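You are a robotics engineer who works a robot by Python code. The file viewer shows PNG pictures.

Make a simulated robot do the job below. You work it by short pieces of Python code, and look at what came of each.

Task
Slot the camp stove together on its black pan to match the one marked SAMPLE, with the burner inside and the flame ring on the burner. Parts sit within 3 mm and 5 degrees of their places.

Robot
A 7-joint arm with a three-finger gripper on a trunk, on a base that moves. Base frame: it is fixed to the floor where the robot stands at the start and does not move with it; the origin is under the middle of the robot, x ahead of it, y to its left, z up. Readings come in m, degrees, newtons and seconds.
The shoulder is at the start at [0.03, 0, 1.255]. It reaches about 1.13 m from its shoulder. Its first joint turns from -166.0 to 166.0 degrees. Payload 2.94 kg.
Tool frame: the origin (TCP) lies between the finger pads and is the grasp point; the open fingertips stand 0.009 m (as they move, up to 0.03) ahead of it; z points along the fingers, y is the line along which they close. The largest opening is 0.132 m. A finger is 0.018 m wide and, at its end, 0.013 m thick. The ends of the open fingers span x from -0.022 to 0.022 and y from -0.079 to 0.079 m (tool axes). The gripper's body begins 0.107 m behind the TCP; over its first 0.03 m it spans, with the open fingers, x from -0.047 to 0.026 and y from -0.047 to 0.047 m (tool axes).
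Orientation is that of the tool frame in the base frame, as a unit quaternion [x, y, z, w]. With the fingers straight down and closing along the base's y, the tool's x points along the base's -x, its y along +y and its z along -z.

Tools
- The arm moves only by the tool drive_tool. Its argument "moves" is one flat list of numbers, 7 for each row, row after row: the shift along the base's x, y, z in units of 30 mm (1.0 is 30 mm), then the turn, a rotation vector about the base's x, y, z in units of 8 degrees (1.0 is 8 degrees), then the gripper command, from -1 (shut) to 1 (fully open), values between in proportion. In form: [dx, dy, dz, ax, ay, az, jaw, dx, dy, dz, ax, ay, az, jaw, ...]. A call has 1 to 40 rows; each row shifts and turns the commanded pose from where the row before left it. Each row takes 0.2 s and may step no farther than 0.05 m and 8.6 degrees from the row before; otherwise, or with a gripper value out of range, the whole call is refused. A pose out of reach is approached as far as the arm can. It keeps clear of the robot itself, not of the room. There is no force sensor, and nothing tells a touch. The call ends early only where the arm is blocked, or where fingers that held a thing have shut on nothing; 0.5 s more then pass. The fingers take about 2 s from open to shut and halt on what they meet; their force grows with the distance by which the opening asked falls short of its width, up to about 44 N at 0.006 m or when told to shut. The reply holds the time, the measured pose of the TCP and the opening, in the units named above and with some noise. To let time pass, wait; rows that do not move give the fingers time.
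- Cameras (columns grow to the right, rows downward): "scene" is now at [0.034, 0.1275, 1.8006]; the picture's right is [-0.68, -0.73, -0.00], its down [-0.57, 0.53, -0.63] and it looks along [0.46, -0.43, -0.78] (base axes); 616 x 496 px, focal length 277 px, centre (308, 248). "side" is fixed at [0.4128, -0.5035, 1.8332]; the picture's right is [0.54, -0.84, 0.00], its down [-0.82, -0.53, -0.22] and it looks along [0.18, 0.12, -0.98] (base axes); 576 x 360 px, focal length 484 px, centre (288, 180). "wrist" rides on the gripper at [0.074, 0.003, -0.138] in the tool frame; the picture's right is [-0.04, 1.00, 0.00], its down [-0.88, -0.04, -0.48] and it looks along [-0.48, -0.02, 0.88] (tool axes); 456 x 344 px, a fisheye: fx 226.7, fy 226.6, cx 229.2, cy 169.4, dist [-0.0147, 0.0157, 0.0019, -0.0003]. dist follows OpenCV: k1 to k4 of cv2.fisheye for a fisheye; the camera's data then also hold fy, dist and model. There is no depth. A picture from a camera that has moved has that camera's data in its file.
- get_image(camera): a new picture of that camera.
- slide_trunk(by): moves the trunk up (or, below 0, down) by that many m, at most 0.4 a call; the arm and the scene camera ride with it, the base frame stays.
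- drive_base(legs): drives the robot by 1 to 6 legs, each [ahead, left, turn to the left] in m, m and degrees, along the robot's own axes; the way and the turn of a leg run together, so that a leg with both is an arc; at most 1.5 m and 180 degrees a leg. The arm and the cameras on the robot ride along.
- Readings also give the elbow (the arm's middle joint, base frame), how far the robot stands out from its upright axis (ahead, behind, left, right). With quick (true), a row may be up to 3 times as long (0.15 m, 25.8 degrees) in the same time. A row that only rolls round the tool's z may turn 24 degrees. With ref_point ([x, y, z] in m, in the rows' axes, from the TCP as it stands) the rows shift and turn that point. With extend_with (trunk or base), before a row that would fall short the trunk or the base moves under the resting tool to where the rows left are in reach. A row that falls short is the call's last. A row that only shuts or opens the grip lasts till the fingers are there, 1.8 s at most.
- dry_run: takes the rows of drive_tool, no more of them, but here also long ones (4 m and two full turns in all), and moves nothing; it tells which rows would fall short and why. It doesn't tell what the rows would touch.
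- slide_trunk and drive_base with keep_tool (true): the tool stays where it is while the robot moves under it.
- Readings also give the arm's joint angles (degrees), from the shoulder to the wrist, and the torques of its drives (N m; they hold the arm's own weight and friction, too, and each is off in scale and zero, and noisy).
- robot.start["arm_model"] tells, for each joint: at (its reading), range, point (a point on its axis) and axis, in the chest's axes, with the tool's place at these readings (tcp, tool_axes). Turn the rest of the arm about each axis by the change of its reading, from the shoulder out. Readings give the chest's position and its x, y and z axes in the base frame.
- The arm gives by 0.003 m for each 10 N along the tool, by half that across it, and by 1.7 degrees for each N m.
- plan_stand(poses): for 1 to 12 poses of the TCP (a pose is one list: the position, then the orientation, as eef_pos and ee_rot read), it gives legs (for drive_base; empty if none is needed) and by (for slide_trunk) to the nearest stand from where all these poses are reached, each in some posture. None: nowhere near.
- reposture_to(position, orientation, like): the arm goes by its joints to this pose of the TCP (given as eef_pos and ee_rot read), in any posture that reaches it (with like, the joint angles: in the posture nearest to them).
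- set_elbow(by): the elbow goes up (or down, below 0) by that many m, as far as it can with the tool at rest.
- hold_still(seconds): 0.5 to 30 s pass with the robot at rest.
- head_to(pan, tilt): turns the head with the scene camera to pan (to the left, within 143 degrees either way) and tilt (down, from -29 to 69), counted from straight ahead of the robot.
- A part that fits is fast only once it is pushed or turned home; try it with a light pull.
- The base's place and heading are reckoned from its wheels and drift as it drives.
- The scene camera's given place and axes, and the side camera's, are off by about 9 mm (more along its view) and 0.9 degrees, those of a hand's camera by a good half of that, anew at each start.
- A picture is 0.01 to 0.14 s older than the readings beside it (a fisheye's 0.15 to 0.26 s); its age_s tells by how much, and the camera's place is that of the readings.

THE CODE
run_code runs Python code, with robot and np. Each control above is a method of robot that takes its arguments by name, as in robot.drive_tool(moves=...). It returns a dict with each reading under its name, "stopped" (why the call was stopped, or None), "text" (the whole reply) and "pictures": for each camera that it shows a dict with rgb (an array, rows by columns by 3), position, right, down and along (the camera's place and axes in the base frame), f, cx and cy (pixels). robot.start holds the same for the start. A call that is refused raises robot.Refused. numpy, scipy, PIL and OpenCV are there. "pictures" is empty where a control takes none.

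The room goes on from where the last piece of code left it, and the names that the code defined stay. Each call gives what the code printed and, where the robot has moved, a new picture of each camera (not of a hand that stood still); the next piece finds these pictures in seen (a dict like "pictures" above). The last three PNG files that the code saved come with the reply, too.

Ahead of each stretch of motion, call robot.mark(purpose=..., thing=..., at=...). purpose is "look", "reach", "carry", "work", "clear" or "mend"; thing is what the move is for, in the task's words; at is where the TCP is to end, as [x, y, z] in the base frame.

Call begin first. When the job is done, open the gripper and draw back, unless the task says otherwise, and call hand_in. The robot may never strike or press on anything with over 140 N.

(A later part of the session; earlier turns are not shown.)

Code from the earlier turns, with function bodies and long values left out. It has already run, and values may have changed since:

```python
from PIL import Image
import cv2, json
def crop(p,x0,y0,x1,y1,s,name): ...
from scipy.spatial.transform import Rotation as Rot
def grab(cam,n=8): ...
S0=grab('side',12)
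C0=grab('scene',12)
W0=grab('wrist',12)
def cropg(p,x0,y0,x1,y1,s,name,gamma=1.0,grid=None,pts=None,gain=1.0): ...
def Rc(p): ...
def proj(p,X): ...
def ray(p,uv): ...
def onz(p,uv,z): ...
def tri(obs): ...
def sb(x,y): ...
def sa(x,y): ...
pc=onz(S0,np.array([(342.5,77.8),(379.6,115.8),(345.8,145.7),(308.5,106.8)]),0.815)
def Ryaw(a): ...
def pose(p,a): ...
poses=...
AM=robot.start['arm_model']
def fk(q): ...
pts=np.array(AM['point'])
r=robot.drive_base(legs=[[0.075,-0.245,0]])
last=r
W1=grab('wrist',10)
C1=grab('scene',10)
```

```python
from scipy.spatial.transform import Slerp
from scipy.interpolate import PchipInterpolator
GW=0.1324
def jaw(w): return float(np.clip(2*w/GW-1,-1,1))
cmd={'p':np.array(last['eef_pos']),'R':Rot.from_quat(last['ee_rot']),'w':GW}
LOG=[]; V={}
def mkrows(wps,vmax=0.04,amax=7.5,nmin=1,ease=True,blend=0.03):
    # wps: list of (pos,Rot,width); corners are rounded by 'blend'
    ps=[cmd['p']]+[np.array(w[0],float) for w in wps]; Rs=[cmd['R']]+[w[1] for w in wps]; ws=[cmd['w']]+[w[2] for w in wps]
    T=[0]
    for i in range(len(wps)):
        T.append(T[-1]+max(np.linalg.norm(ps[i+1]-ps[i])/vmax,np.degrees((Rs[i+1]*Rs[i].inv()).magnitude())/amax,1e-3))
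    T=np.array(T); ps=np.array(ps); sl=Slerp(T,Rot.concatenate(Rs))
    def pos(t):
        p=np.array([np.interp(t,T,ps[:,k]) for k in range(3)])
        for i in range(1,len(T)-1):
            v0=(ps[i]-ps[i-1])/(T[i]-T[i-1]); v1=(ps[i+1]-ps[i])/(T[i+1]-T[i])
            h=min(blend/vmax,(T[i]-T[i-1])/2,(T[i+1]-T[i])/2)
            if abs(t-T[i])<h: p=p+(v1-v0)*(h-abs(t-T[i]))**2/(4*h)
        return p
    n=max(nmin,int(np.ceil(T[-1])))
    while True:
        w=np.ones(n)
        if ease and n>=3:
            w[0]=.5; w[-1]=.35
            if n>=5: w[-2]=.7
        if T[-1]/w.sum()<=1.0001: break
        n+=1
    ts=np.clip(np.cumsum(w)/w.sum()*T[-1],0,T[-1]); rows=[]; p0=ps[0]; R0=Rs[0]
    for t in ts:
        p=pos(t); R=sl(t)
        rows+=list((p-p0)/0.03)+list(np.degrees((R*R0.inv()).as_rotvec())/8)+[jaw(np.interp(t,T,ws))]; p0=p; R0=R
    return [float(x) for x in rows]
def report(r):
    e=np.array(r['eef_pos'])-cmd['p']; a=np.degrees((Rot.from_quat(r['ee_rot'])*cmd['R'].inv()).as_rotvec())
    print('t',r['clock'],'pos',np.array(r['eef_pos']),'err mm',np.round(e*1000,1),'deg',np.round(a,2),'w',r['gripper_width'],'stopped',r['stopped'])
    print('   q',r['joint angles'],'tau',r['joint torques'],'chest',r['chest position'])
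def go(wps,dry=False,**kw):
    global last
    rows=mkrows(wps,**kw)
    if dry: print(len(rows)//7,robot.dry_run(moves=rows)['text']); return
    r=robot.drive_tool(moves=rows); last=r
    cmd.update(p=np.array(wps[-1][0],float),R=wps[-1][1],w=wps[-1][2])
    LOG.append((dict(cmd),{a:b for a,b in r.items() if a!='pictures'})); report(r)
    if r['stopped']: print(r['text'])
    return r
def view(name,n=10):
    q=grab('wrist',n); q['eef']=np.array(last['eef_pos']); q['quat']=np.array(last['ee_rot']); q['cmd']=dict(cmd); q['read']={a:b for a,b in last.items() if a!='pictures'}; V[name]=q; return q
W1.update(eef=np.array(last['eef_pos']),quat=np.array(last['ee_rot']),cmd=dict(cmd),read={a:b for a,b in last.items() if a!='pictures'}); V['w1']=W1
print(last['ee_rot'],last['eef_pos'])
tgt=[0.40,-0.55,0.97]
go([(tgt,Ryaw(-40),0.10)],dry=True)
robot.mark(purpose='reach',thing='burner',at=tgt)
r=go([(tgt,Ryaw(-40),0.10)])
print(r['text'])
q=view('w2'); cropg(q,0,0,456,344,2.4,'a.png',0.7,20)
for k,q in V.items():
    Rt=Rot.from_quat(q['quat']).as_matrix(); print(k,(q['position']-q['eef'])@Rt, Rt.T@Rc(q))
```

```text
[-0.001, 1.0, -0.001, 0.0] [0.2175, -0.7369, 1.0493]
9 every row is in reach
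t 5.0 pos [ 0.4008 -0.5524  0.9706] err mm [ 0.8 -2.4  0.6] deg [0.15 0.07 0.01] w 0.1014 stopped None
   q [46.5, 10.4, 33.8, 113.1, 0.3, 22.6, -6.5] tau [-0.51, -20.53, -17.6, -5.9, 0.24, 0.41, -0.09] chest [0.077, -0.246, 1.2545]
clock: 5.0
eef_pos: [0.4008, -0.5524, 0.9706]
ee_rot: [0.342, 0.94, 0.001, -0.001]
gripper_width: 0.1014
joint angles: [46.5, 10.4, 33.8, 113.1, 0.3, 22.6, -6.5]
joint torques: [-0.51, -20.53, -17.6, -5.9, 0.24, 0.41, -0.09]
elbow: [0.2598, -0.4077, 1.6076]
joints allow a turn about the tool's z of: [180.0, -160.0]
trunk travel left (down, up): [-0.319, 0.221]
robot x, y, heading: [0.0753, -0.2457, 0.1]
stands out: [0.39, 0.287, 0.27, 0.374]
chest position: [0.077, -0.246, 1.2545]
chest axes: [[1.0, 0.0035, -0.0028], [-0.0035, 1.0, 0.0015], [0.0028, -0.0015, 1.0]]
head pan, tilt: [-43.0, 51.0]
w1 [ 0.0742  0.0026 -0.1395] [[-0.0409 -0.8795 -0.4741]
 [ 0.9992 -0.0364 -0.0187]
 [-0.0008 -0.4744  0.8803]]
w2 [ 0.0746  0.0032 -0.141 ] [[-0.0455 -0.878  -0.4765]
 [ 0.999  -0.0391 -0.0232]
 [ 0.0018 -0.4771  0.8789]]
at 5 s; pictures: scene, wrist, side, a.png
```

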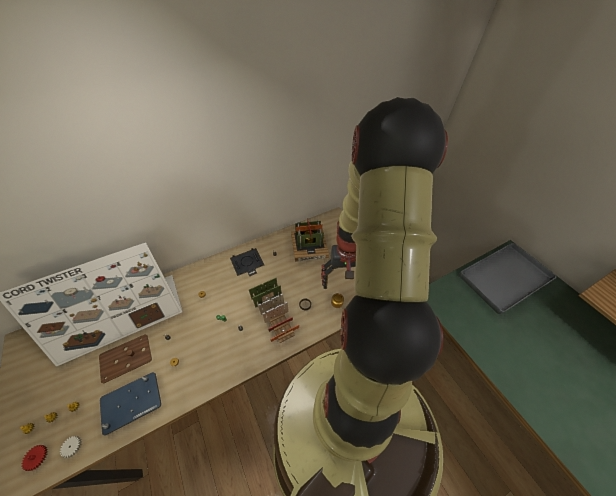

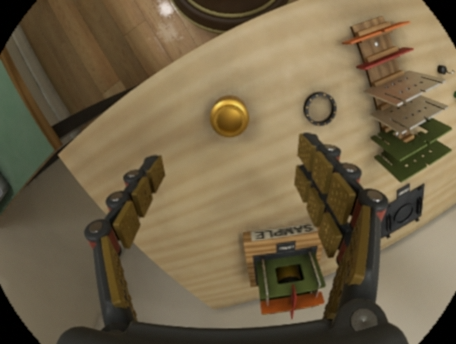

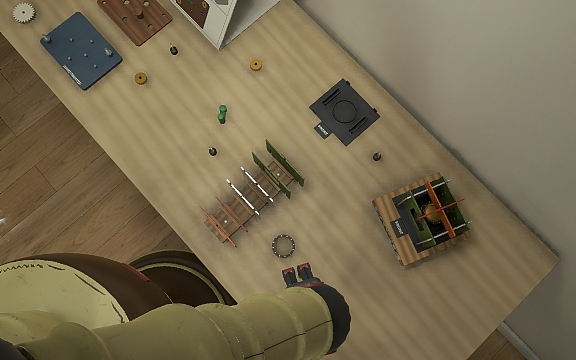

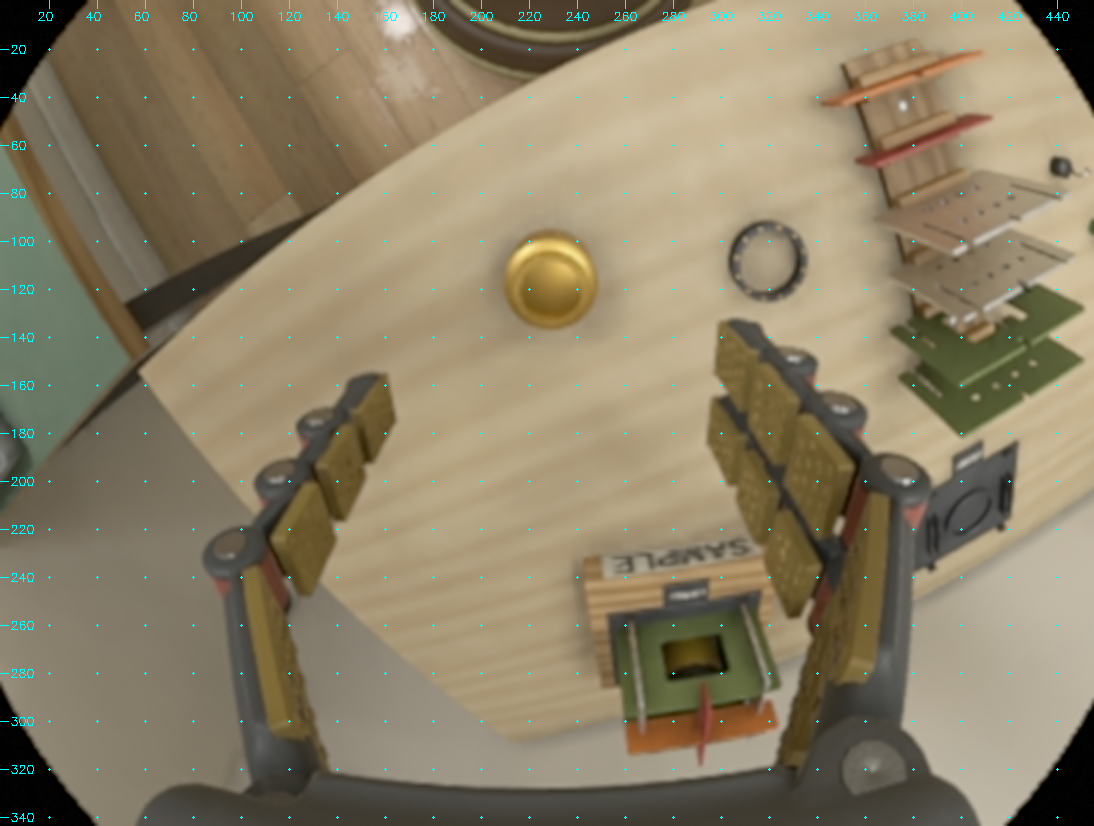

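```python
q=V['w2']
cropg(q,335,10,456,130,9,'a.png',0.7,10)
cropg(q,350,110,456,245,8,'b.png',0.6,10)
cropg(q,200,80,345,145,8,'c.png',0.7,10)
print('burner',tri([(W0,(210.5,225)),(q,(228.8,116))]))
print('ring',tri([(W0,(255.5,243)),(q,(319.3,108.5))]))
print('corner',tri([(W1,(183,111.5)),(q,(57,154))]))
print('corner2',tri([(W1,(168.5,286.5)),(q,(213,308.5))]))
```

```text
burner (array([ 0.4013, -0.5514,  0.8239]), [array([-1.4,  0.3]), array([ 1.6, -1.7])])
ring (array([ 0.4817, -0.4491,  0.8064]), [array([-0.9, -0.1]), array([ 1.2, -0.7])])
corner (array([ 0.2308, -0.8176,  0.8134]), [array([-0.3,  0.4]), array([-0.1, -0.5])])
corner2 (array([ 0.7668, -0.9527,  0.8067]), [array([-0.1,  0.3]), array([-0.1, -0.4])])
at 5 s; pictures: a.png, b.png, c.png
```

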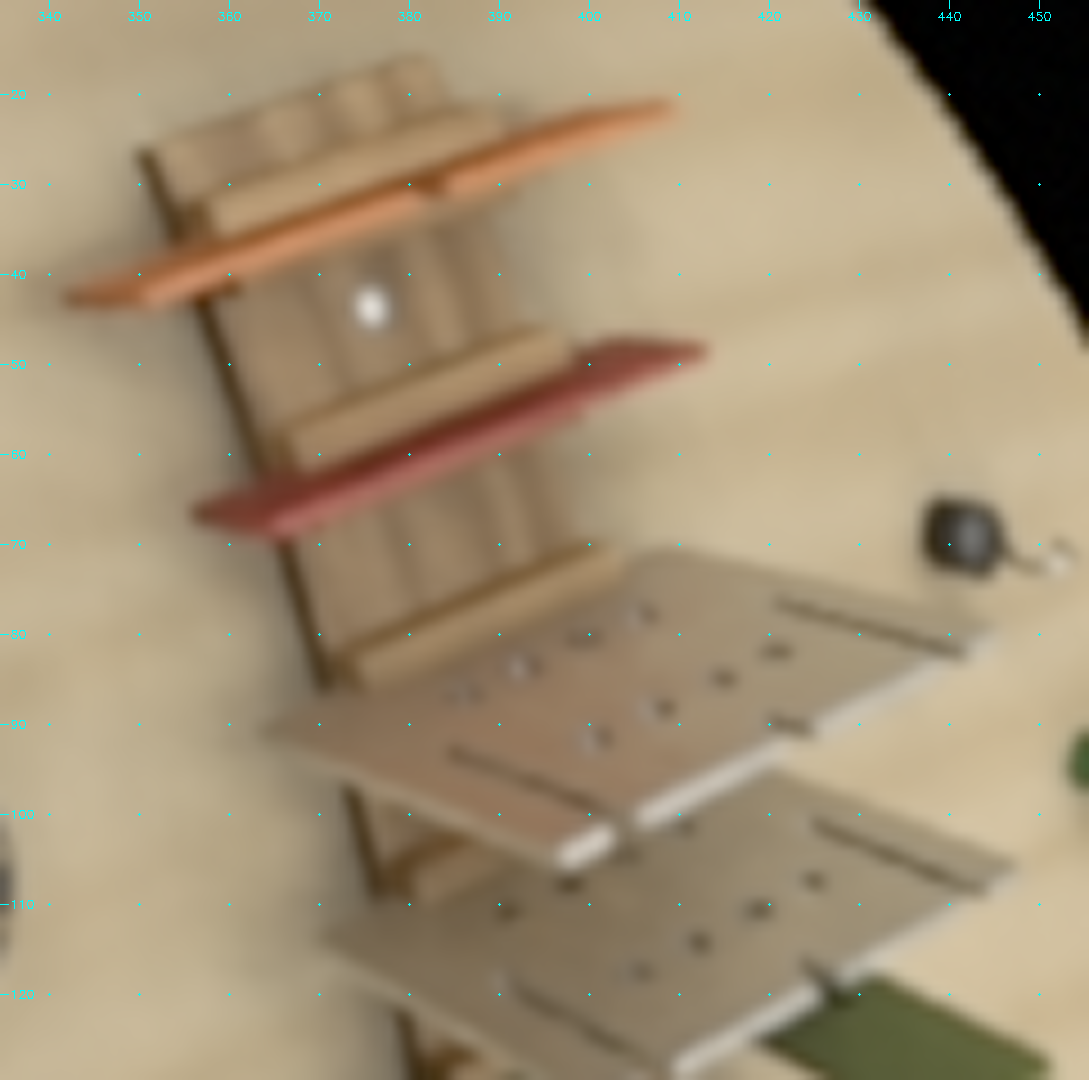

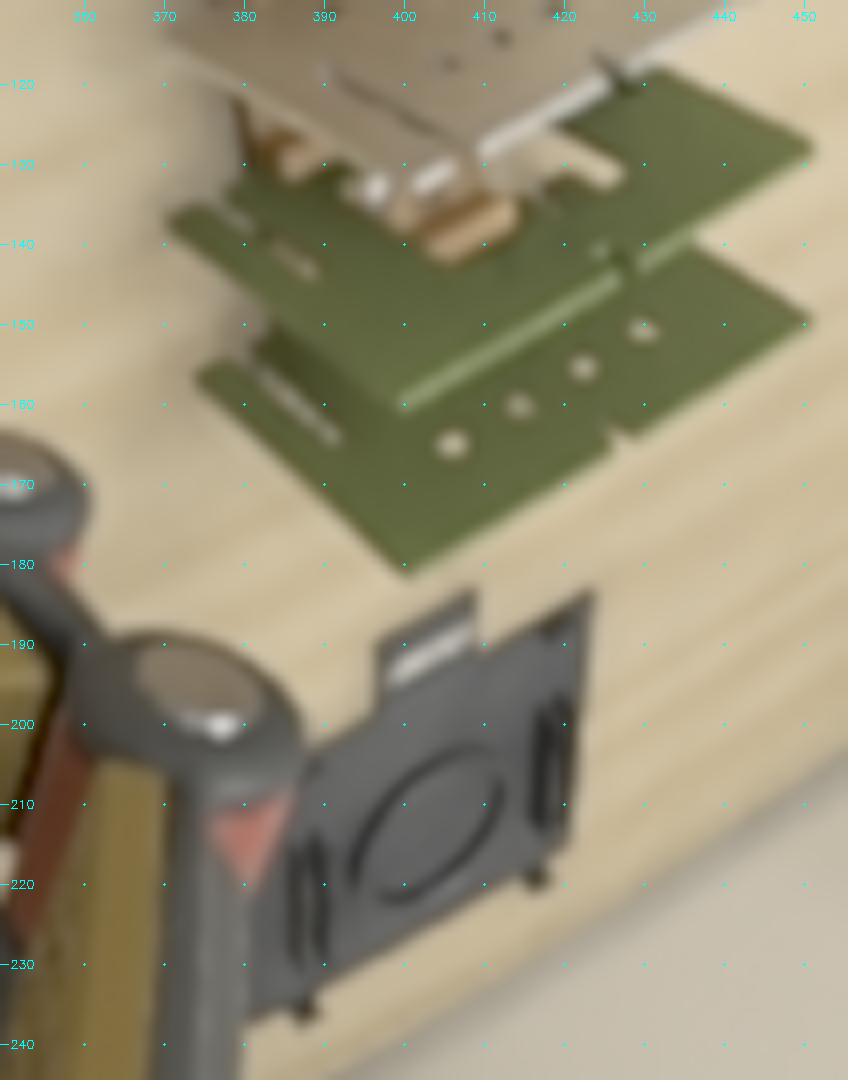

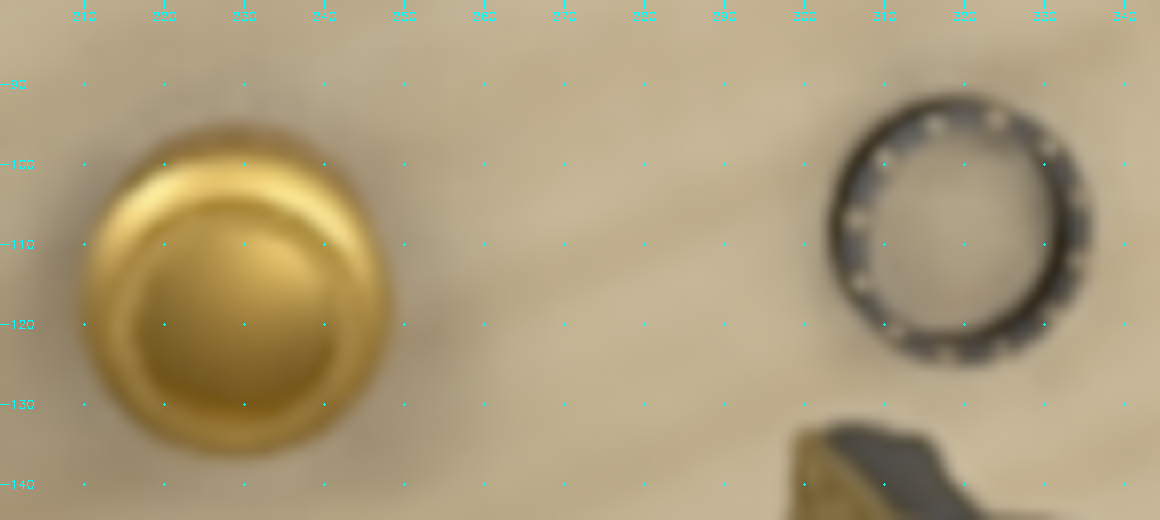

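```python
tgt=[0.402,-0.550,0.89]
robot.mark(purpose='reach',thing='burner',at=tgt)
r=go([(tgt,Ryaw(-70),0.075)])
q=view('w3'); cropg(q,0,0,456,344,2.4,'a.png',0.7,20)
cropg(q,130,90,350,260,5,'b.png',0.7,10)
for k,q in V.items():
    Rt=Rot.from_quat(q['quat']).as_matrix(); print(k,(q['position']-q['eef'])@Rt, Rot.from_matrix(Rt.T@Rc(q)).as_euler('xyz',degrees=True))
    Rt=q['cmd']['R'].as_matrix(); print('  cmd',(q['position']-q['cmd']['p'])@Rt, Rot.from_matrix(Rt.T@Rc(q)).as_euler('xyz',degrees=True))
```

```text
t 6.7 pos [ 0.4009 -0.5531  0.8908] err mm [-1.1 -3.1  0.8] deg [-0.07 -0.09  0.2 ] w 0.0764 stopped None
   q [46.4, 18.9, 38.5, 108.4, 0.5, 13.9, 23.0] tau [-0.16, -23.24, -16.88, -4.18, 0.32, 0.17, -0.14] chest [0.0774, -0.2463, 1.2545]
w1 [ 0.0742  0.0026 -0.1395] [-28.3218   0.0465  92.3417]
  cmd [ 0.0742  0.0026 -0.1395] [-28.3218   0.0465  92.3417]
w2 [ 0.0746  0.0032 -0.141 ] [-28.4933  -0.101   92.6056]
  cmd [ 0.072   0.0017 -0.1418] [-28.3435  -0.0393  92.5912]
w3 [ 0.0726  0.0038 -0.1394] [-28.3138   0.0214  92.4854]
  cmd [ 0.0703  0.0013 -0.1401] [-28.4048   0.091   92.2815]
at 7 s; pictures: scene, wrist, side, a.png, b.png
```

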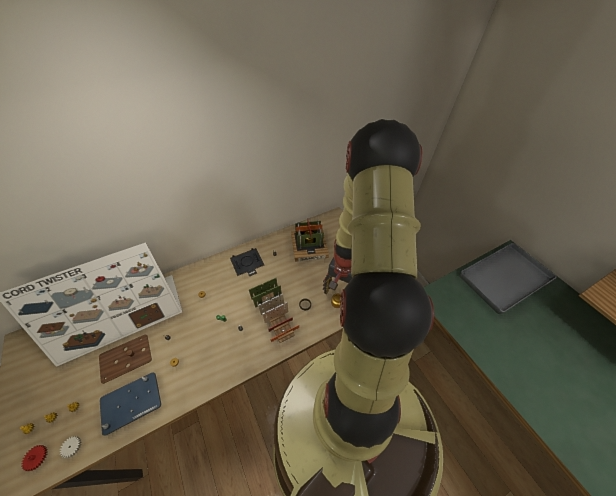

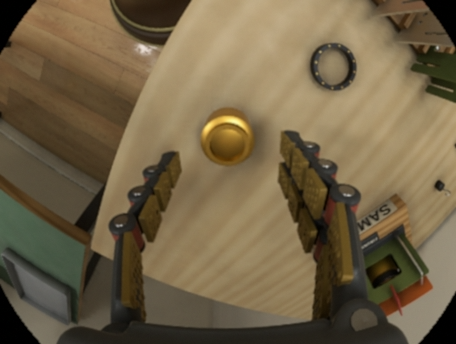

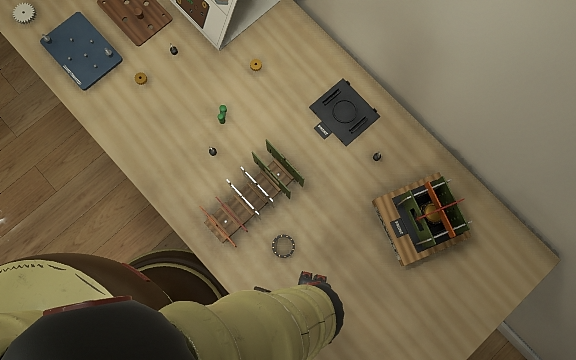

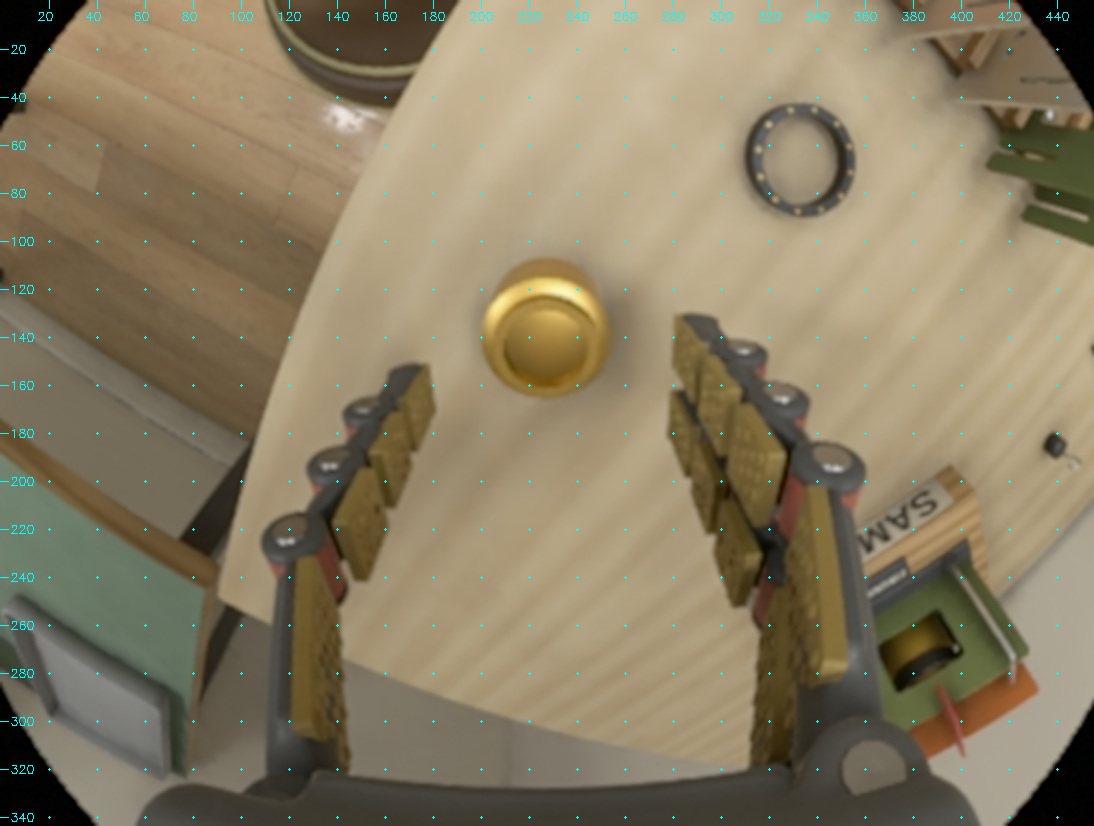

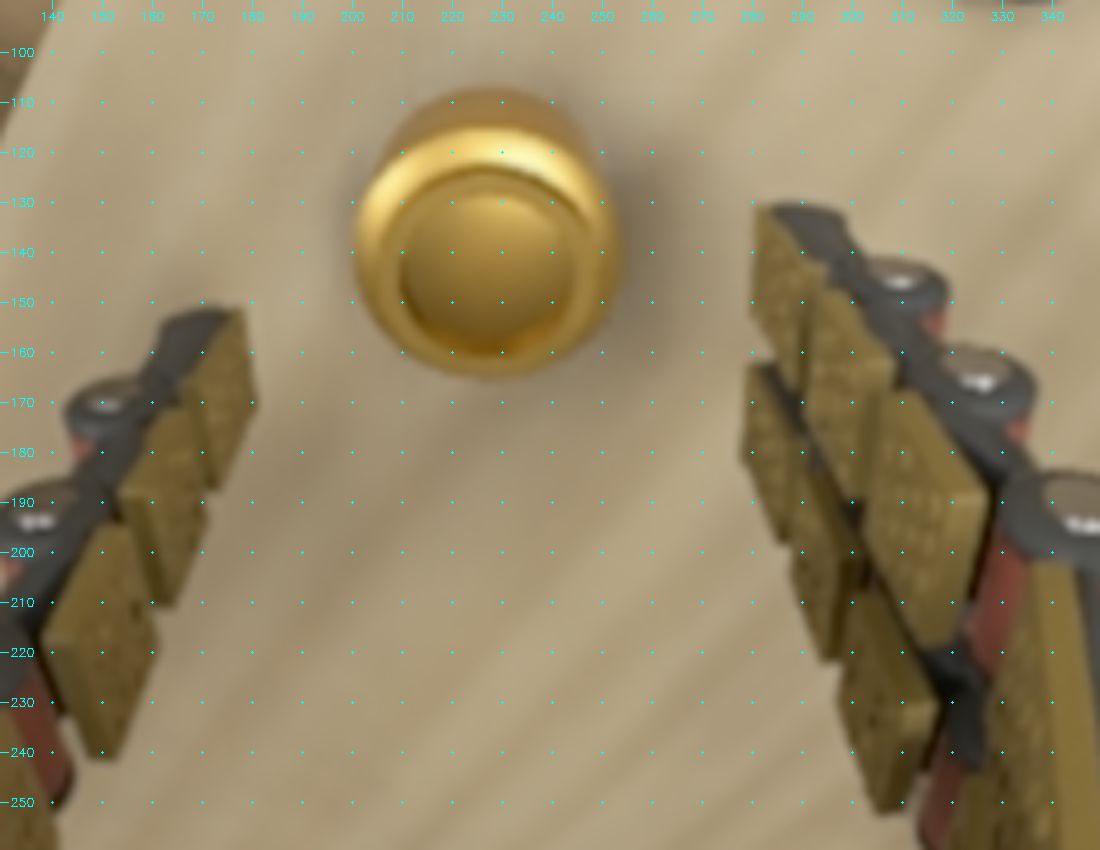

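```python
def mount0():
    ts=[];Rs=[]
    for k,q in V.items():
        Rt=Rot.from_quat(q['quat']).as_matrix(); ts.append((q['position']-q['eef'])@Rt); Rs.append(Rt.T@Rc(q))
    ts.append([0.074,0.003,-0.138]); ts.append([0.0727,0.0012,-0.1392])
    return np.mean(ts,0),Rot.from_matrix(Rs).mean().as_matrix()
t0,R0=mount0(); print(t0,R0)
def mkcam(pos,R,base=None):
    q=dict(base if base is not None else {k:W0[k] for k in ['f','fy','cx','cy','dist','model']})
    q.update(position=np.array(pos),right=R[:,0],down=R[:,1],along=R[:,2]); return q
tc=mkcam(t0,R0)
def onplane(p,uv,n,d0):
    d=ray(p,uv); n=np.array(n,float); t=(d0-p['position']@n)/(d@n); return p['position']+d*np.asarray(t)[...,None]
print(onplane(tc,np.array([(178,151.5),(181,171),(162,218),(155,242)]),[0,1,0],-0.038))
print(onplane(tc,np.array([(281,130.5),(280,151.5),(279,162.5),(277.5,180.5),(296.5,230),(305,252.5)]),[0,1,0],0.038))
a=cropg(V['w3'],305,37,361,93,10,None,0.7,10); b=cropg(V['w2'],299,89,339,129,14,None,0.7,10); c=cropg(S0,269,232,297,260,20,None,0.7,5)
Image.fromarray(np.hstack([a,b,c])).save('a.png')
a=cropg(V['w1'],173,101,193,121,16,None,0.7,5); b=cropg(V['w2'],48,144,68,164,16,None,0.7,5); c=cropg(V['w3'],81,238,101,258,16,None,0.7,5)
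d=cropg(V['w1'],159,276,179,296,16,None,1.5,5,gain=1.5); e=cropg(V['w2'],203,298,223,318,16,None,1.5,5,gain=1.5); f=cropg(V['w3'],432,176,452,196,16,None,0.7,5)
Image.fromarray(np.vstack([np.hstack([a,b,c]),np.hstack([d,e,f])])).save('b.png')
cropg(V['w1'],215,240,365,325,8,'c.png',0.7,10)
```

```text
[ 0.0736  0.0028 -0.1394] [[-0.0432 -0.879  -0.4748]
 [ 0.9991 -0.0379 -0.0207]
 [ 0.0002 -0.4753  0.8798]]
[[ 0.0088 -0.038   0.0115]
 [-0.0076 -0.038   0.0114]
 [-0.0054 -0.038  -0.0468]
 [-0.0069 -0.038  -0.064 ]]
[[ 0.021   0.038   0.0143]
 [ 0.0044  0.038   0.0141]
 [-0.0055  0.038   0.0153]
 [-0.0224  0.038   0.0162]
 [-0.0183  0.038  -0.0465]
 [-0.0166  0.038  -0.0658]]
at 7 s; pictures: a.png, b.png, c.png
```

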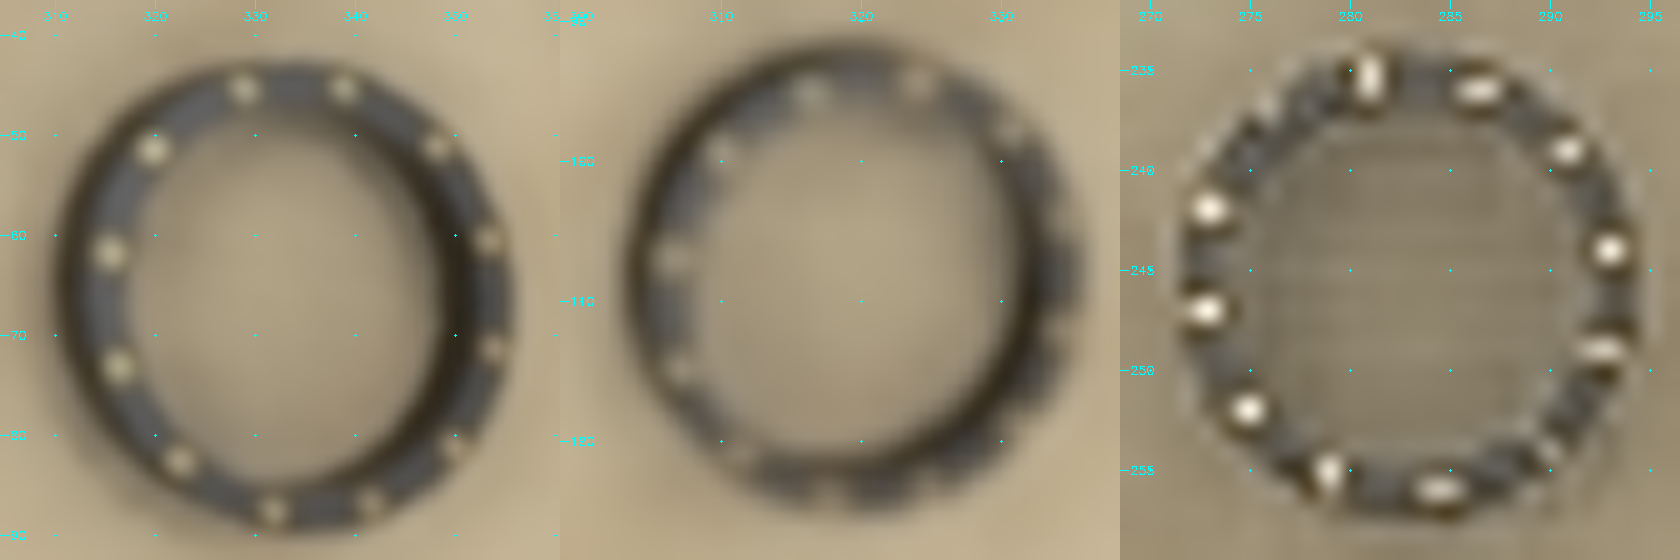

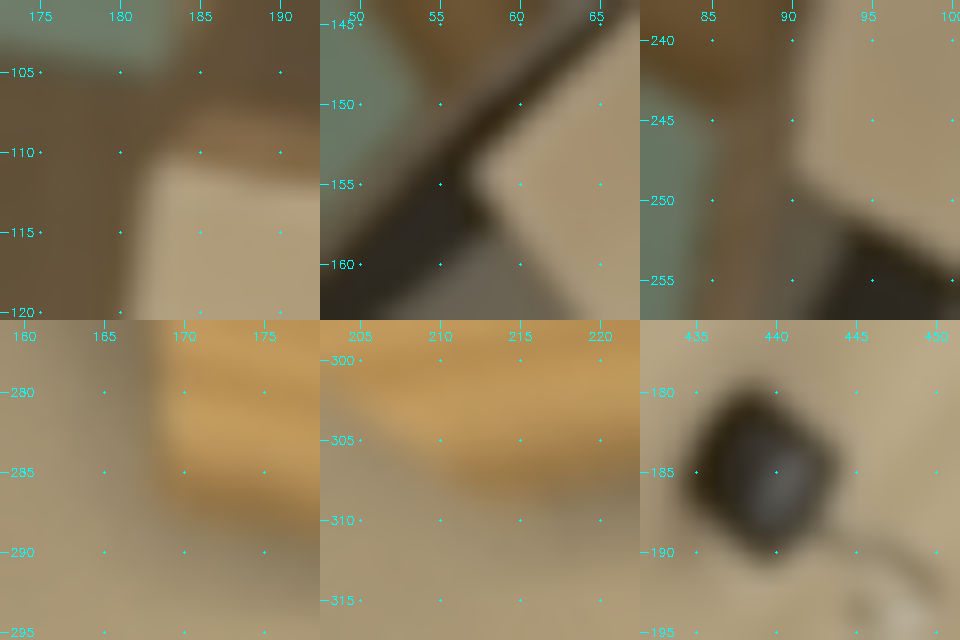

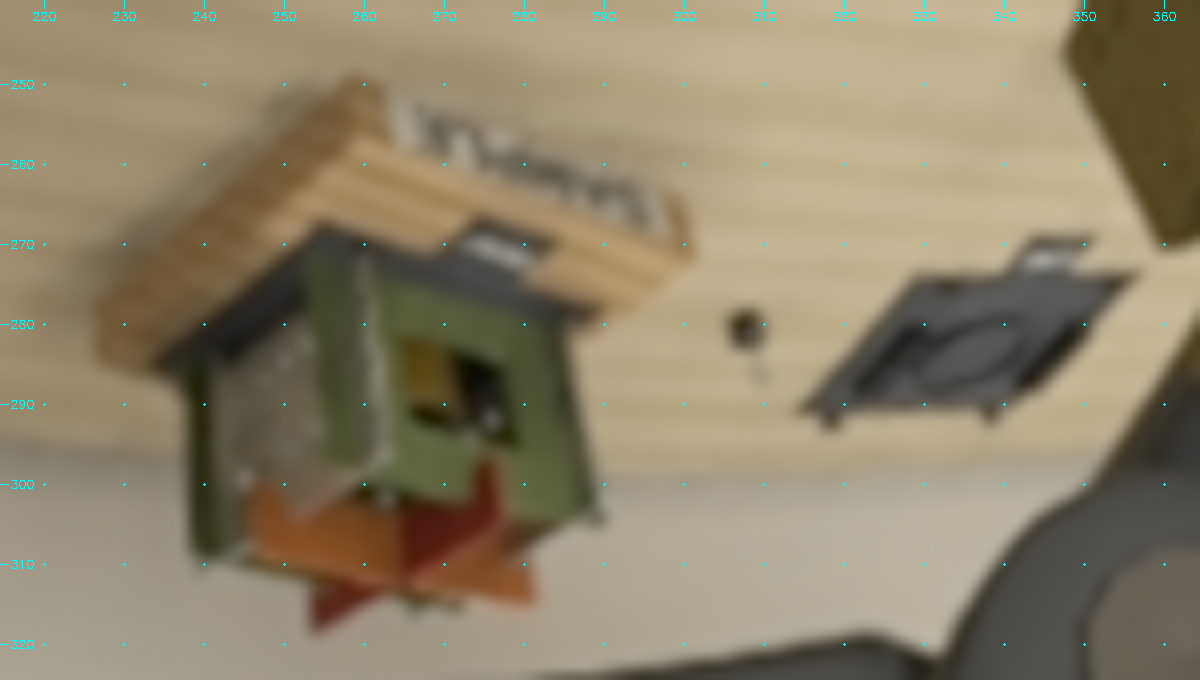

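```python
from scipy.ndimage import map_coordinates, gaussian_filter, gaussian_filter1d
T0m,R0m=t0.copy(),R0.copy()
PAR={}; PRI={}; OBS={}
def addp(n,v,s):
    v=np.atleast_1d(np.array(v,float)); PAR[n]=v.copy(); PRI[n]=(v.copy(),np.broadcast_to(np.array(s,float),v.shape).copy())
class Trk(dict):
    def __getitem__(s,k): s.used.add(k); return dict.__getitem__(s,k)
def rv(v): return cv2.Rodrigues(np.asarray(v,float))[0]
D=np.pi/180
addp('mount',np.zeros(6),[.003,.003,.005,.5*D,.5*D,.5*D])
INTR={k:W0[k] for k in ['f','fy','cx','cy','dist','model']}
addp('intr',[0,0,0],[.002,.7,.7])
def regview(k,sp=0.0004,sa=0.08):
    q=V[k]; R=Rc(q)@R0m.T; q['tR']=R; q['tp']=q['position']-R@T0m
    addp('v_'+k,np.zeros(6),[sp]*3+[sa*D]*3)
def tool(P,k):
    q=V[k]; d=P['v_'+k]; return q['tp']+d[:3], rv(d[3:])@q['tR']
def camT(P):
    m=P['mount']; i=P['intr']; c=mkcam(T0m+R0m@m[:3],R0m@rv(m[3:]),INTR)
    c['f']*=1+i[0]; c['fy']*=1+i[0]; c['cx']+=i[1]; c['cy']+=i[2]; return c
def Rc(p): return np.array([p['right'],p['down'],p['along']]).T
def orth(M): u,s,vt=np.linalg.svd(M); return u@vt
def regview(k,sp=0.0004,sa=0.08):
    q=V[k]; R=orth(Rc(q))@R0m.T; q['tR']=R; q['tp']=q['position']-R@T0m
    addp('v_'+k,np.zeros(6),[sp]*3+[sa*D]*3)
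addp('side',np.zeros(7),[.01,.01,.015,1*D,1*D,1*D,.003])
def cam(P,k):
    if k=='T': return camT(P)
    if k=='S':
        m=P['side']; R=orth(Rc(S0)); c=mkcam(S0['position']+R@m[:3],R@rv(m[3:6]),{a:S0[a] for a in('f','cx','cy')}); c['f']*=1+m[6]; return c
    c=camT(P); p,R=tool(P,k); return mkcam(p+R@c['position'],R@Rc(c),c)
def addpts(name,k,fn,uv,s=0.4):
    uv=np.array(uv,float); OBS[name]=lambda P:((proj(cam(P,k),fn(P))-uv)/s).ravel()
def addedge(name,k,fn,uv,nrm,s=0.5):
    OBS[name]=lambda P:(((proj(cam(P,k),fn(P))-uv)*nrm).sum(-1)/s)
def solve(it=6,only=None,verbose=True,free=None):
    global COV,IDX
    names=[n for n in OBS if only is None or only(n)]; dep={}
    for n in names:
        t=Trk(PAR); t.used=set(); OBS[n](t); dep[n]=[u for u in t.used if free is None or u in free]
    names=[n for n in names if dep[n]]
    keys=sorted({u for n in names for u in dep[n]}); IDX={}; N=0
    for k in keys: IDX[k]=np.arange(N,N+len(PAR[k])); N+=len(PAR[k])
    for i in range(it):
        H=np.zeros((N,N)); g=np.zeros(N)
        for k in keys:
            w=1/PRI[k][1]**2; H[IDX[k],IDX[k]]+=w; g[IDX[k]]+=w*(PAR[k]-PRI[k][0])
        for n in names:
            r=OBS[n](PAR); J=[]; ix=np.concatenate([IDX[k] for k in dep[n]])
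            for k in dep[n]:
                for j in range(len(PAR[k])):
                    o=PAR[k][j]; PAR[k][j]=o+1e-6; J.append((OBS[n](PAR)-r)/1e-6); PAR[k][j]=o
            J=np.array(J); c=2.0 if i>=2 or it<=3 else 10; w=1/(1+(r/c)**2)
            H[np.ix_(ix,ix)]+=(J*w)@J.T; g[ix]+=(J*w)@r
        dx=-np.linalg.solve(H,g)
        for k in keys: PAR[k]+=dx[IDX[k]]
    COV=np.linalg.inv(H)
    if verbose: print({n:round(float(np.sqrt(np.mean(OBS[n](PAR)**2))),1) for n in names if verbose is True or verbose in n})
def show(*ks):
    for k in ks: print(k,PAR[k],'+-',np.sqrt(np.diag(COV)[IDX[k]]) if k in IDX else '')
def img(k): return (S0 if k=='S' else V[k])['f32']
def lin(a): return (a/255)**2.2
def samp(a,uv): return np.stack([map_coordinates(a[...,c],[uv[...,1],uv[...,0]],order=3,mode='nearest') for c in range(3)],-1)
def findedge(a,uv,n,w=3,thr=3):
    ts=np.arange(-w-1,w+1.01,.1); S=samp(a,uv[:,None]+n[:,None]*ts[None,:,None])
    G=np.linalg.norm(gaussian_filter1d(S,5,axis=1,order=1),axis=-1)*10; G=G[:,10:-10]; ts=ts[10:-10]
    i=G.argmax(1); ok=(i>0)&(i<len(ts)-1)&(G.max(1)>thr)&(uv[:,0]>3)&(uv[:,1]>3)&(uv[:,0]<a.shape[1]-4)&(uv[:,1]<a.shape[0]-4)
    return uv+n*ts[i][:,None],ok
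EP={}
def curve(name,k,fn,ts,w=3,s=0.6,thr=3,keep=None,im=None):
    ts=np.array(ts,float); c=cam(PAR,k); uv=proj(c,fn(PAR,ts)); t=proj(c,fn(PAR,ts+1e-4))-uv; t/=np.linalg.norm(t,axis=1,keepdims=True); n=np.c_[-t[:,1],t[:,0]]
    e,ok=findedge(img(im or k),uv,n,w,thr)
    if keep is not None: ok&=keep(uv)
    OBS.pop(name,None); EP.pop(name,None)
    if ok.sum()<1: return
    tt=ts[ok]; addedge(name,k,lambda P:fn(P,tt),e[ok],n[ok],s); EP[name]=(im or k,e[ok])
def peak(a,uv,sign=1,rad=2.0,ch=(1,.5,-1)):
    g=gaussian_filter(a@np.array(ch,float),0.6)*sign; out=[]
    for u in np.atleast_2d(uv):
        xs=np.arange(-rad,rad+.01,.1); X,Y=np.meshgrid(u[0]+xs,u[1]+xs); Z=map_coordinates(g,[Y,X],order=3); i=np.unravel_index(Z.argmax(),Z.shape); out.append((X[i],Y[i]))
    return np.array(out)
for k in V: regview(k)
# table: corner x,y,z, yaw, depth
addp('table',[0.2308,-0.8176,0.81,-14.4*D,0.55],[.05,.05,.05,.1,.05])
def tabpt(P,u,v):
    t=P['table']; c,s=np.cos(t[3]),np.sin(t[3]); u=u+0*v; v=v+0*u
    return np.stack([t[0]+c*u-s*v,t[1]+s*u+c*v,t[2]+0*u],-1)
tfront=lambda P,t:tabpt(P,0,t); tright=lambda P,t:tabpt(P,t,0); tback=lambda P,t:tabpt(P,P['table'][4],t)
addp('ring',[0.482,-0.449,0.82,0.021,0],[.05,.05,.05,.01,1])
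def ringdots(P,i):
    r=P['ring']; a=r[4]+np.array(i)*30*D; return np.c_[r[0]+r[3]*np.cos(a),r[1]+r[3]*np.sin(a),r[2]+0*a]
d3=np.array([(245,88),(345,87),(439,148),(488,240),(494,348),(454,445),(372,502),(274,512),(180,461),(119,367),(111,253),(153,149)])/10+[304.5,36.5]
X=onz(cam(PAR,'w3'),d3,0.82); c=X.mean(0); an=np.degrees(np.arctan2(X[:,1]-c[1],X[:,0]-c[0])); print(c,an,np.linalg.norm(X-c,axis=1))
PAR['ring'][:3]=c; PAR['ring'][4]=an[0]*D
def ringobs(k,uv,s=0.4):
    X=onz(cam(PAR,k),uv,PAR['ring'][2]); c=PAR['ring'][:3] if len(uv)<12 else X.mean(0); i=np.round((np.arctan2(X[:,1]-c[1],X[:,0]-c[0])-PAR['ring'][4])/(30*D))
    addpts('ring_'+k,k,lambda P:ringdots(P,i),uv,s)
ringobs('w3',d3)
d2=(np.array([(812,92),(918,82),(1010,130),(1063,222),(1060,330),(1018,425),(930,483),(830,492),(738,455),(680,370),(672,258),(721,155)])-[560,0])/14+[298.5,88.5]
ringobs('w2',d2)
dS=(np.array([(1370,77),(1480,90),(1568,150),(1610,250),(1603,350),(1550,447),(1440,488),(1330,471),(1249,410),(1208,310),(1211,210),(1270,108)])-[1120,0])/20+[268.5,231.5]
ringobs('S',dS,0.5)
for k,uv in [('w1',(181.8,110.3)),('w2',(56.3,154.3)),('w3',(90,248.7))]: addpts('tc_'+k,k,lambda P:tabpt(P,np.zeros(1),0),[uv],0.5)
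for k,uv in [('w1',(168,287)),('w2',(213.5,309.5)),('S',(560,260))]: addpts('tc2_'+k,k,lambda P:tabpt(P,P['table'][4]+np.zeros(1),0),[uv],1)
solve(); show('mount','table','ring','side','intr')
def tabedges():
    curve('tf_w1','w1',tfront,np.arange(.02,.25,.02),w=1.5,keep=lambda u:u[:,0]<318); curve('tr_w1','w1',tright,np.arange(.02,.5,.03),w=2)
    curve('tf_w2','w2',tfront,np.arange(.02,.45,.02),w=2); curve('tr_w2','w2',tright,np.arange(.02,.1,.02),w=2)
    curve('tf_w3','w3',tfront,np.arange(.02,.45,.02),w=2); curve('tr_w3','w3',tright,np.arange(.02,.5,.02),w=2,keep=lambda u:(u[:,0]>148)&(u[:,0]<295))
    curve('tf_S','S',tfront,np.arange(.3,1.2,.03),w=2); curve('tr_S','S',tright,np.arange(.3,.52,.03),w=2); curve('tb_S','S',tback,np.arange(.03,.75,.05),w=2,s=1.5)
tabedges(); solve(); tabedges(); solve(); show('mount','table','ring','side','intr','v_w1','v_w2','v_w3')
a=cropg(W0,110,155,160,215,10,None,0.7,10); b=cropg(W0,305,135,355,195,10,None,0.7,10); Image.fromarray(np.hstack([a,b])).save('a.png')
a=cropg(V['w2'],130,145,180,205,10,None,0.7,10); b=cropg(V['w2'],285,125,335,185,10,None,0.7,10); Image.fromarray(np.hstack([a,b])).save('b.png')
```

```text
[ 0.4774 -0.4532  0.82  ] [ 131.3216  102.3453   70.9574   42.5528   12.7297  -17.1694  -47.4276  -77.4013 -107.9503 -137.611  -167.1625  162.785 ] [0.0217 0.0219 0.0217 0.0215 0.0215 0.0218 0.0215 0.0218 0.0218 0.022  0.0217 0.0219]
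{'ring_w3': 0.4, 'ring_w2': 0.4, 'ring_S': 0.5, 'tc_w1': 0.3, 'tc_w2': 1.7, 'tc_w3': 0.7, 'tc2_w1': 0.3, 'tc2_w2': 0.3, 'tc2_S': 0.1}
mount [-0.0001 -0.0016 -0.0017 -0.0033 -0.0036  0.0049] +- [0.002  0.0024 0.0039 0.0056 0.0059 0.0057]
table [ 0.2274 -0.8215  0.81   -0.2485  0.5573] +- [0.0018 0.0018 0.0051 0.0073 0.005 ]
ring [ 0.4768 -0.4525  0.8208  0.0217  2.3026] +- [0.0025 0.0017 0.0061 0.0004 0.0068]
side [-0.0005  0.0007 -0.0061 -0.0032  0.0033  0.0015 -0.0002] +- [0.0084 0.0087 0.0098 0.0088 0.0082 0.0072 0.003 ]
intr [ 0.0002  0.1444 -0.0074] +- [0.002  0.6659 0.6693]
{'ring_w3': 0.4, 'ring_w2': 0.4, 'ring_S': 0.5, 'tc_w1': 0.9, 'tc_w2': 1.6, 'tc_w3': 0.2, 'tc2_w1': 0.3, 'tc2_w2': 0.6, 'tc2_S': 0.5, 'tf_w1': 0.2, 'tr_w1': 0.4, 'tf_w2': 0.4, 'tr_w2': 0.3, 'tf_w3': 0.8, 'tr_w3': 0.3, 'tf_S': 0.3, 'tr_S': 0.2, 'tb_S': 0.1}
{'ring_w3': 0.4, 'ring_w2': 0.4, 'ring_S': 0.5, 'tc_w1': 0.9, 'tc_w2': 1.7, 'tc_w3': 0.2, 'tc2_w1': 0.5, 'tc2_w2': 0.3, 'tc2_S': 0.3, 'tf_w1': 0.2, 'tr_w1': 0.4, 'tf_w2': 0.3, 'tr_w2': 0.3, 'tf_w3': 0.7, 'tr_w3': 0.3, 'tf_S': 0.1, 'tr_S': 0.2, 'tb_S': 0.1}
mount [-0.0012 -0.0024 -0.0025 -0.0034 -0.0003  0.0098] +- [0.0016 0.0022 0.0037 0.0043 0.0041 0.004 ]
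table [ 0.2273 -0.8198  0.8084 -0.2536  0.5587] +- [0.0014 0.0013 0.0046 0.0044 0.0028]
ring [ 0.4755 -0.4523  0.8241  0.0215  2.3003] +- [0.0019 0.0014 0.0049 0.0003 0.0061]
side [-0.0007  0.0008 -0.0085 -0.0035  0.0026  0.0021 -0.0004] +- [0.0065 0.0066 0.0068 0.0062 0.0061 0.0045 0.0029]
intr [ 0.0013  0.0346 -0.0584] +- [0.0019 0.6416 0.6545]
v_w1 [-0.     -0.0001  0.     -0.0005 -0.0003 -0.0012] +- [0.0004 0.0004 0.0004 0.0014 0.0014 0.0012]
v_w2 [ 0.0001  0.0001 -0.0004  0.0008 -0.0004  0.0012] +- [0.0004 0.0004 0.0004 0.0013 0.0013 0.0011]
v_w3 [-0.     -0.      0.0004 -0.0001  0.0003 -0.0002] +- [0.0004 0.0004 0.0004 0.0013 0.0013 0.0011]
at 7 s; pictures: a.png, b.png
```

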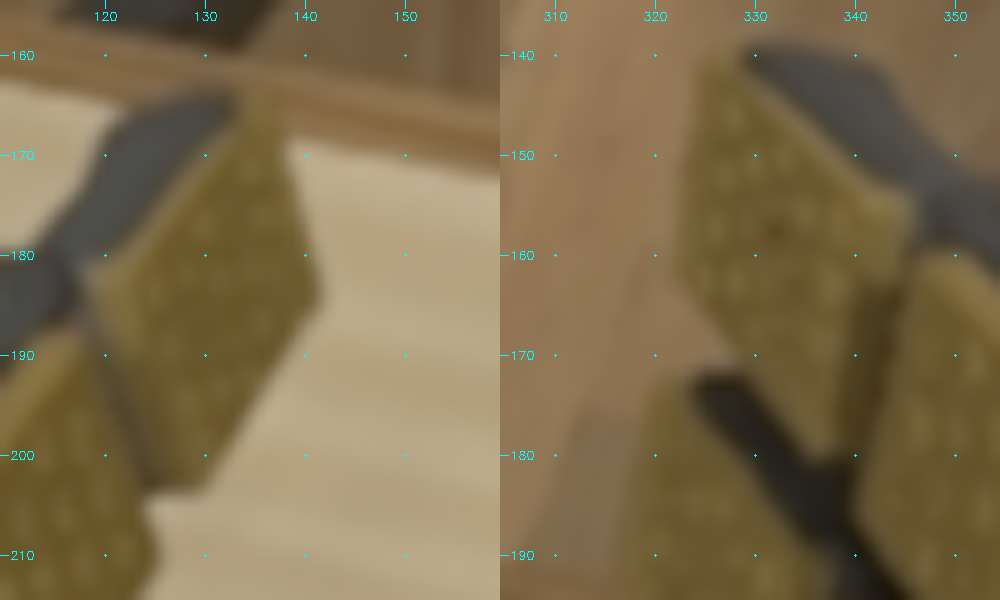

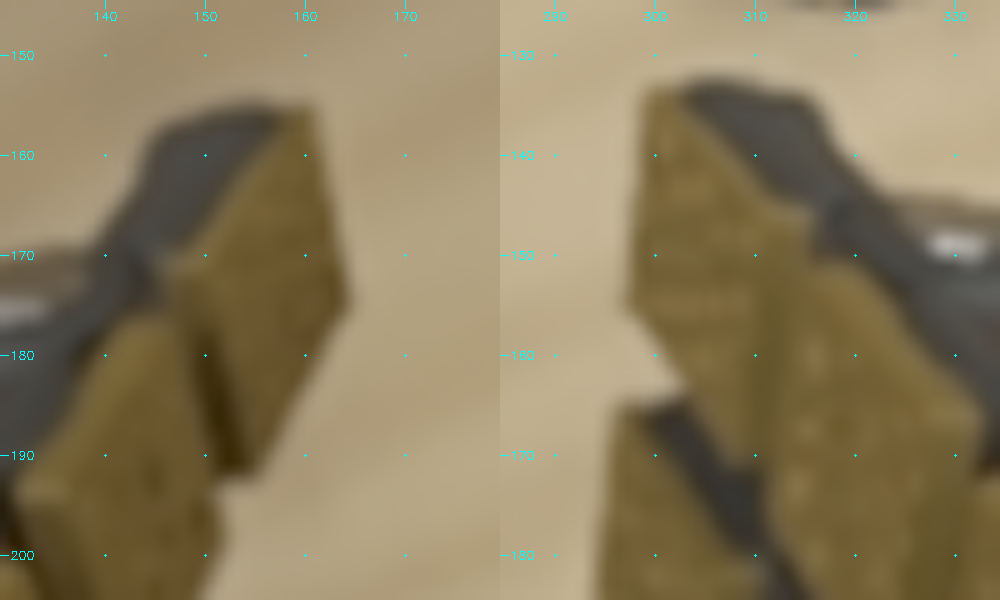

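```python
addp('fing',[0.0085,0.0133],[.0005,.0004])  # pad half width, finger centre x
def addfing(name,w,uv,z=0.015,sz=0.01,idx=None):
    addp('tip_'+name,[z,w,0],[sz,0.0004,0.0003])
    idx=list(range(len(uv))) if idx is None else idx
    def fn(P):
        h,c=P['fing']; z,w,o=P['tip_'+name]
        return (np.array([[h,-w/2,z],[-h,-w/2,z],[c+h,w/2,z],[c-h,w/2,z],[-c+h,w/2,z],[-c-h,w/2,z]])+[0,o,0])[idx]
    addpts('fg_'+name,'T',fn,uv,0.5)
addfing('open',0.1324,[(137,163.2),(142,184.8),(323.8,139.8),(321.8,162.3),(319.5,172)],0.008,0.001)
addfing('w2',0.1014,[(160.8,154.7),(164.7,175.2),(298.6,133.2),(297,154.8),(295.7,164.8)])
addfing('w3',0.0764,[(178.3,151.2),(181.3,171),(280.8,130.5),(279.8,151.7),(278.9,162.4),(277.6,180.5)])
solve(verbose='fg'); show('mount','table','ring','intr','fing','tip_open','tip_w2','tip_w3'); print(camT(PAR)['position'])
addp('burner',[0.398,-0.555],[.05,.05]); addp('bdim',[0.024,0.028,0.018,0.042,0.015],[.005,.01,.005,.01,.005])
def circ(c,r,t): return np.c_[c[0]+r*np.cos(t),c[1]+r*np.sin(t),c[2]+0*t]
def bcirc(i,j):
    return lambda P,t:circ([*P['burner'],P['table'][2]+(P['bdim'][j] if j is not None else 0)],P['bdim'][i],t)
X,e=tri([(cam(PAR,'w2'),(229,119.2)),(cam(PAR,'w3'),(227.3,143.7)),(cam(PAR,'S'),(303.6,305.5))]); print('top',X,e)
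PAR['burner'][:]=X[:2]; PAR['bdim'][3]=X[2]-PAR['table'][2]
tt=np.linspace(0,2*np.pi,50)
ims=[]
for k,b in [('w2',(200,88,260,148,10)),('w3',(190,100,265,175,8)),('S',(284,285,324,325,15))]:
    ims.append(cropg(img(k),*b,None,0.7,10,[proj(cam(PAR,k),bcirc(i,j)(PAR,tt)) for i,j in [(0,None),(0,1),(2,3)]]))
Image.fromarray(np.hstack(ims)).save('a.png')
```

```text
{'fg_open': 1.0, 'fg_w2': 0.5, 'fg_w3': 0.5}
mount [ 0.0011 -0.0071  0.0075 -0.0079 -0.0031  0.0048] +- [0.0006 0.0007 0.001  0.0038 0.0036 0.0018]
table [ 0.2299 -0.82    0.7996 -0.252   0.5577] +- [0.0008 0.0008 0.0018 0.0022 0.0021]
ring [ 0.4772 -0.4528  0.8116  0.0216  2.3036] +- [0.0013 0.0006 0.0028 0.0002 0.0049]
intr [ 0.0021  0.2965 -0.0232] +- [0.0019 0.635  0.6521]
fing [0.0086 0.0129] +- [0.0001 0.0001]
tip_open [ 0.0072  0.1322 -0.0001] +- [0.001  0.0004 0.0002]
tip_w2 [ 0.0198  0.1016 -0.0001] +- [0.0011 0.0003 0.0002]
tip_w3 [0.0256 0.0768 0.    ] +- [0.0011 0.0003 0.0002]
[ 0.0762  0.0039 -0.1294]
top [ 0.3993 -0.5524  0.8387] [array([-0.4,  0.2]), array([-0.8, -0.1]), array([-0. , -0.6])]
at 7 s; pictures: a.png
```

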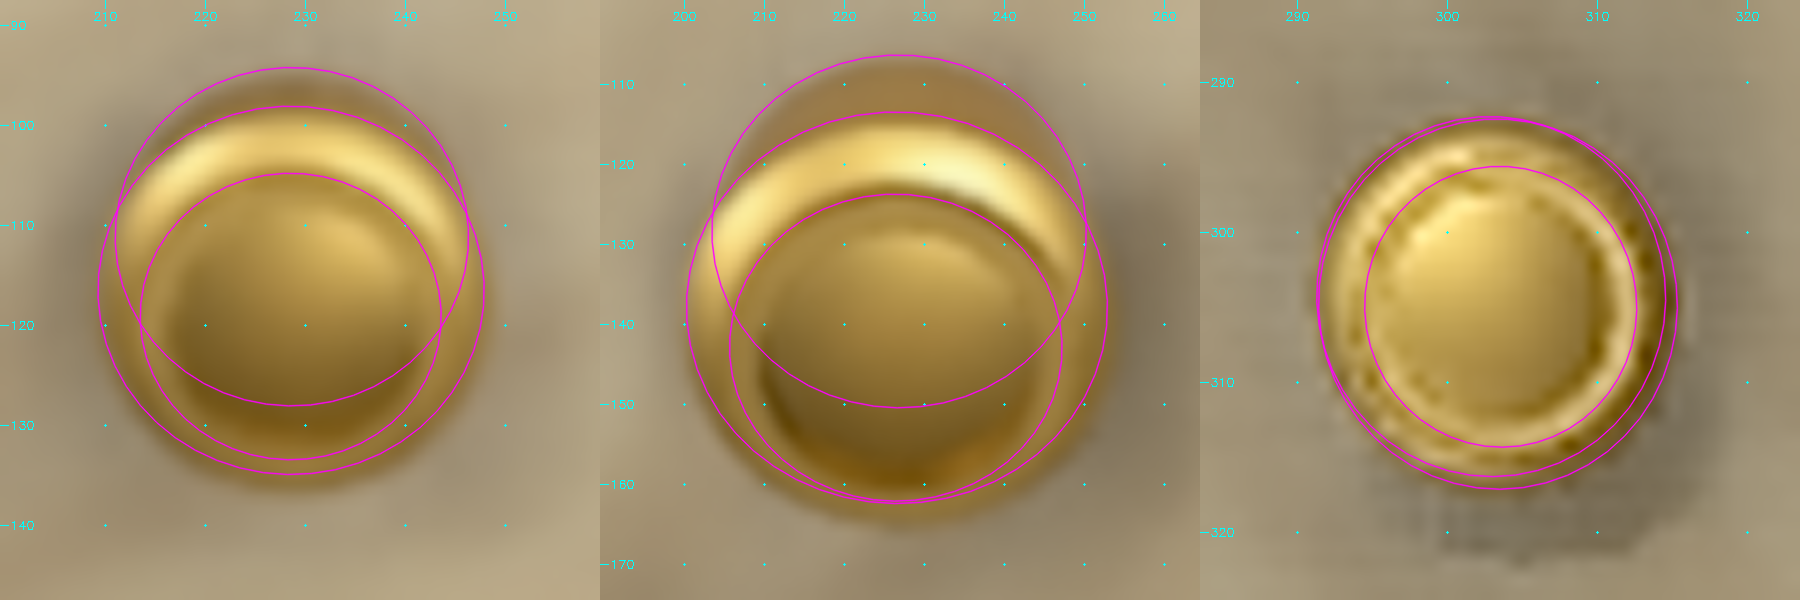

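```python
def off(k):
    p,R=tool(PAR,k); c=V[k]['cmd']; return p-c['p'], Rot.from_matrix(R)*c['R'].inv()
for k in V: o=off(k); print(k,o[0]*1000,np.degrees(o[1].as_rotvec()))
o=off('w3')[0]
tgt=np.array([0.4002,-0.5532,0.839])
robot.mark(purpose='reach',thing='burner',at=list(tgt))
go([(tgt-o,Ryaw(-70),0.062)],vmax=0.025)
def grip(w): return go([(cmd['p'],cmd['R'],w)])
grip(0.040)
q=view('w4'); regview('w4'); print(off('w4')[0]*1000)
cropg(q,130,90,350,260,5,'b.png',0.7,10)
```

```text
w1 [-0.4435 -0.2311  0.1493] [-0.0039 -0.008   0.0306]
w2 [ 0.1831 -1.8319  1.7052] [ 0.0676  0.0325 -0.0678]
w3 [ 0.1421 -3.2636  1.2047] [ 0.0187 -0.1212  0.1748]
t 7.8 pos [ 0.4004 -0.552   0.8372] err mm [ 0.3 -2.1 -0.6] deg [-0.23 -0.12  0.2 ] w 0.0615 stopped None
   q [46.5, 25.0, 41.4, 104.6, 0.8, 8.8, 22.7] tau [-0.78, -24.4, -16.39, -2.82, 0.15, 0.15, -0.09] chest [0.0779, -0.2467, 1.255]
t 9.5 pos [ 0.4004 -0.5519  0.8377] err mm [ 0.3 -2.  -0.1] deg [-0.07 -0.09  0.2 ] w 0.0473 stopped None
   q [46.5, 25.0, 41.3, 104.6, 0.8, 8.9, 22.7] tau [-0.29, -23.46, -14.99, -2.26, 0.19, 0.54, -0.09] chest [0.0779, -0.2465, 1.255]
[-0.0321 -2.1353  1.0156]
at 10 s; pictures: scene, wrist, side, b.png
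```

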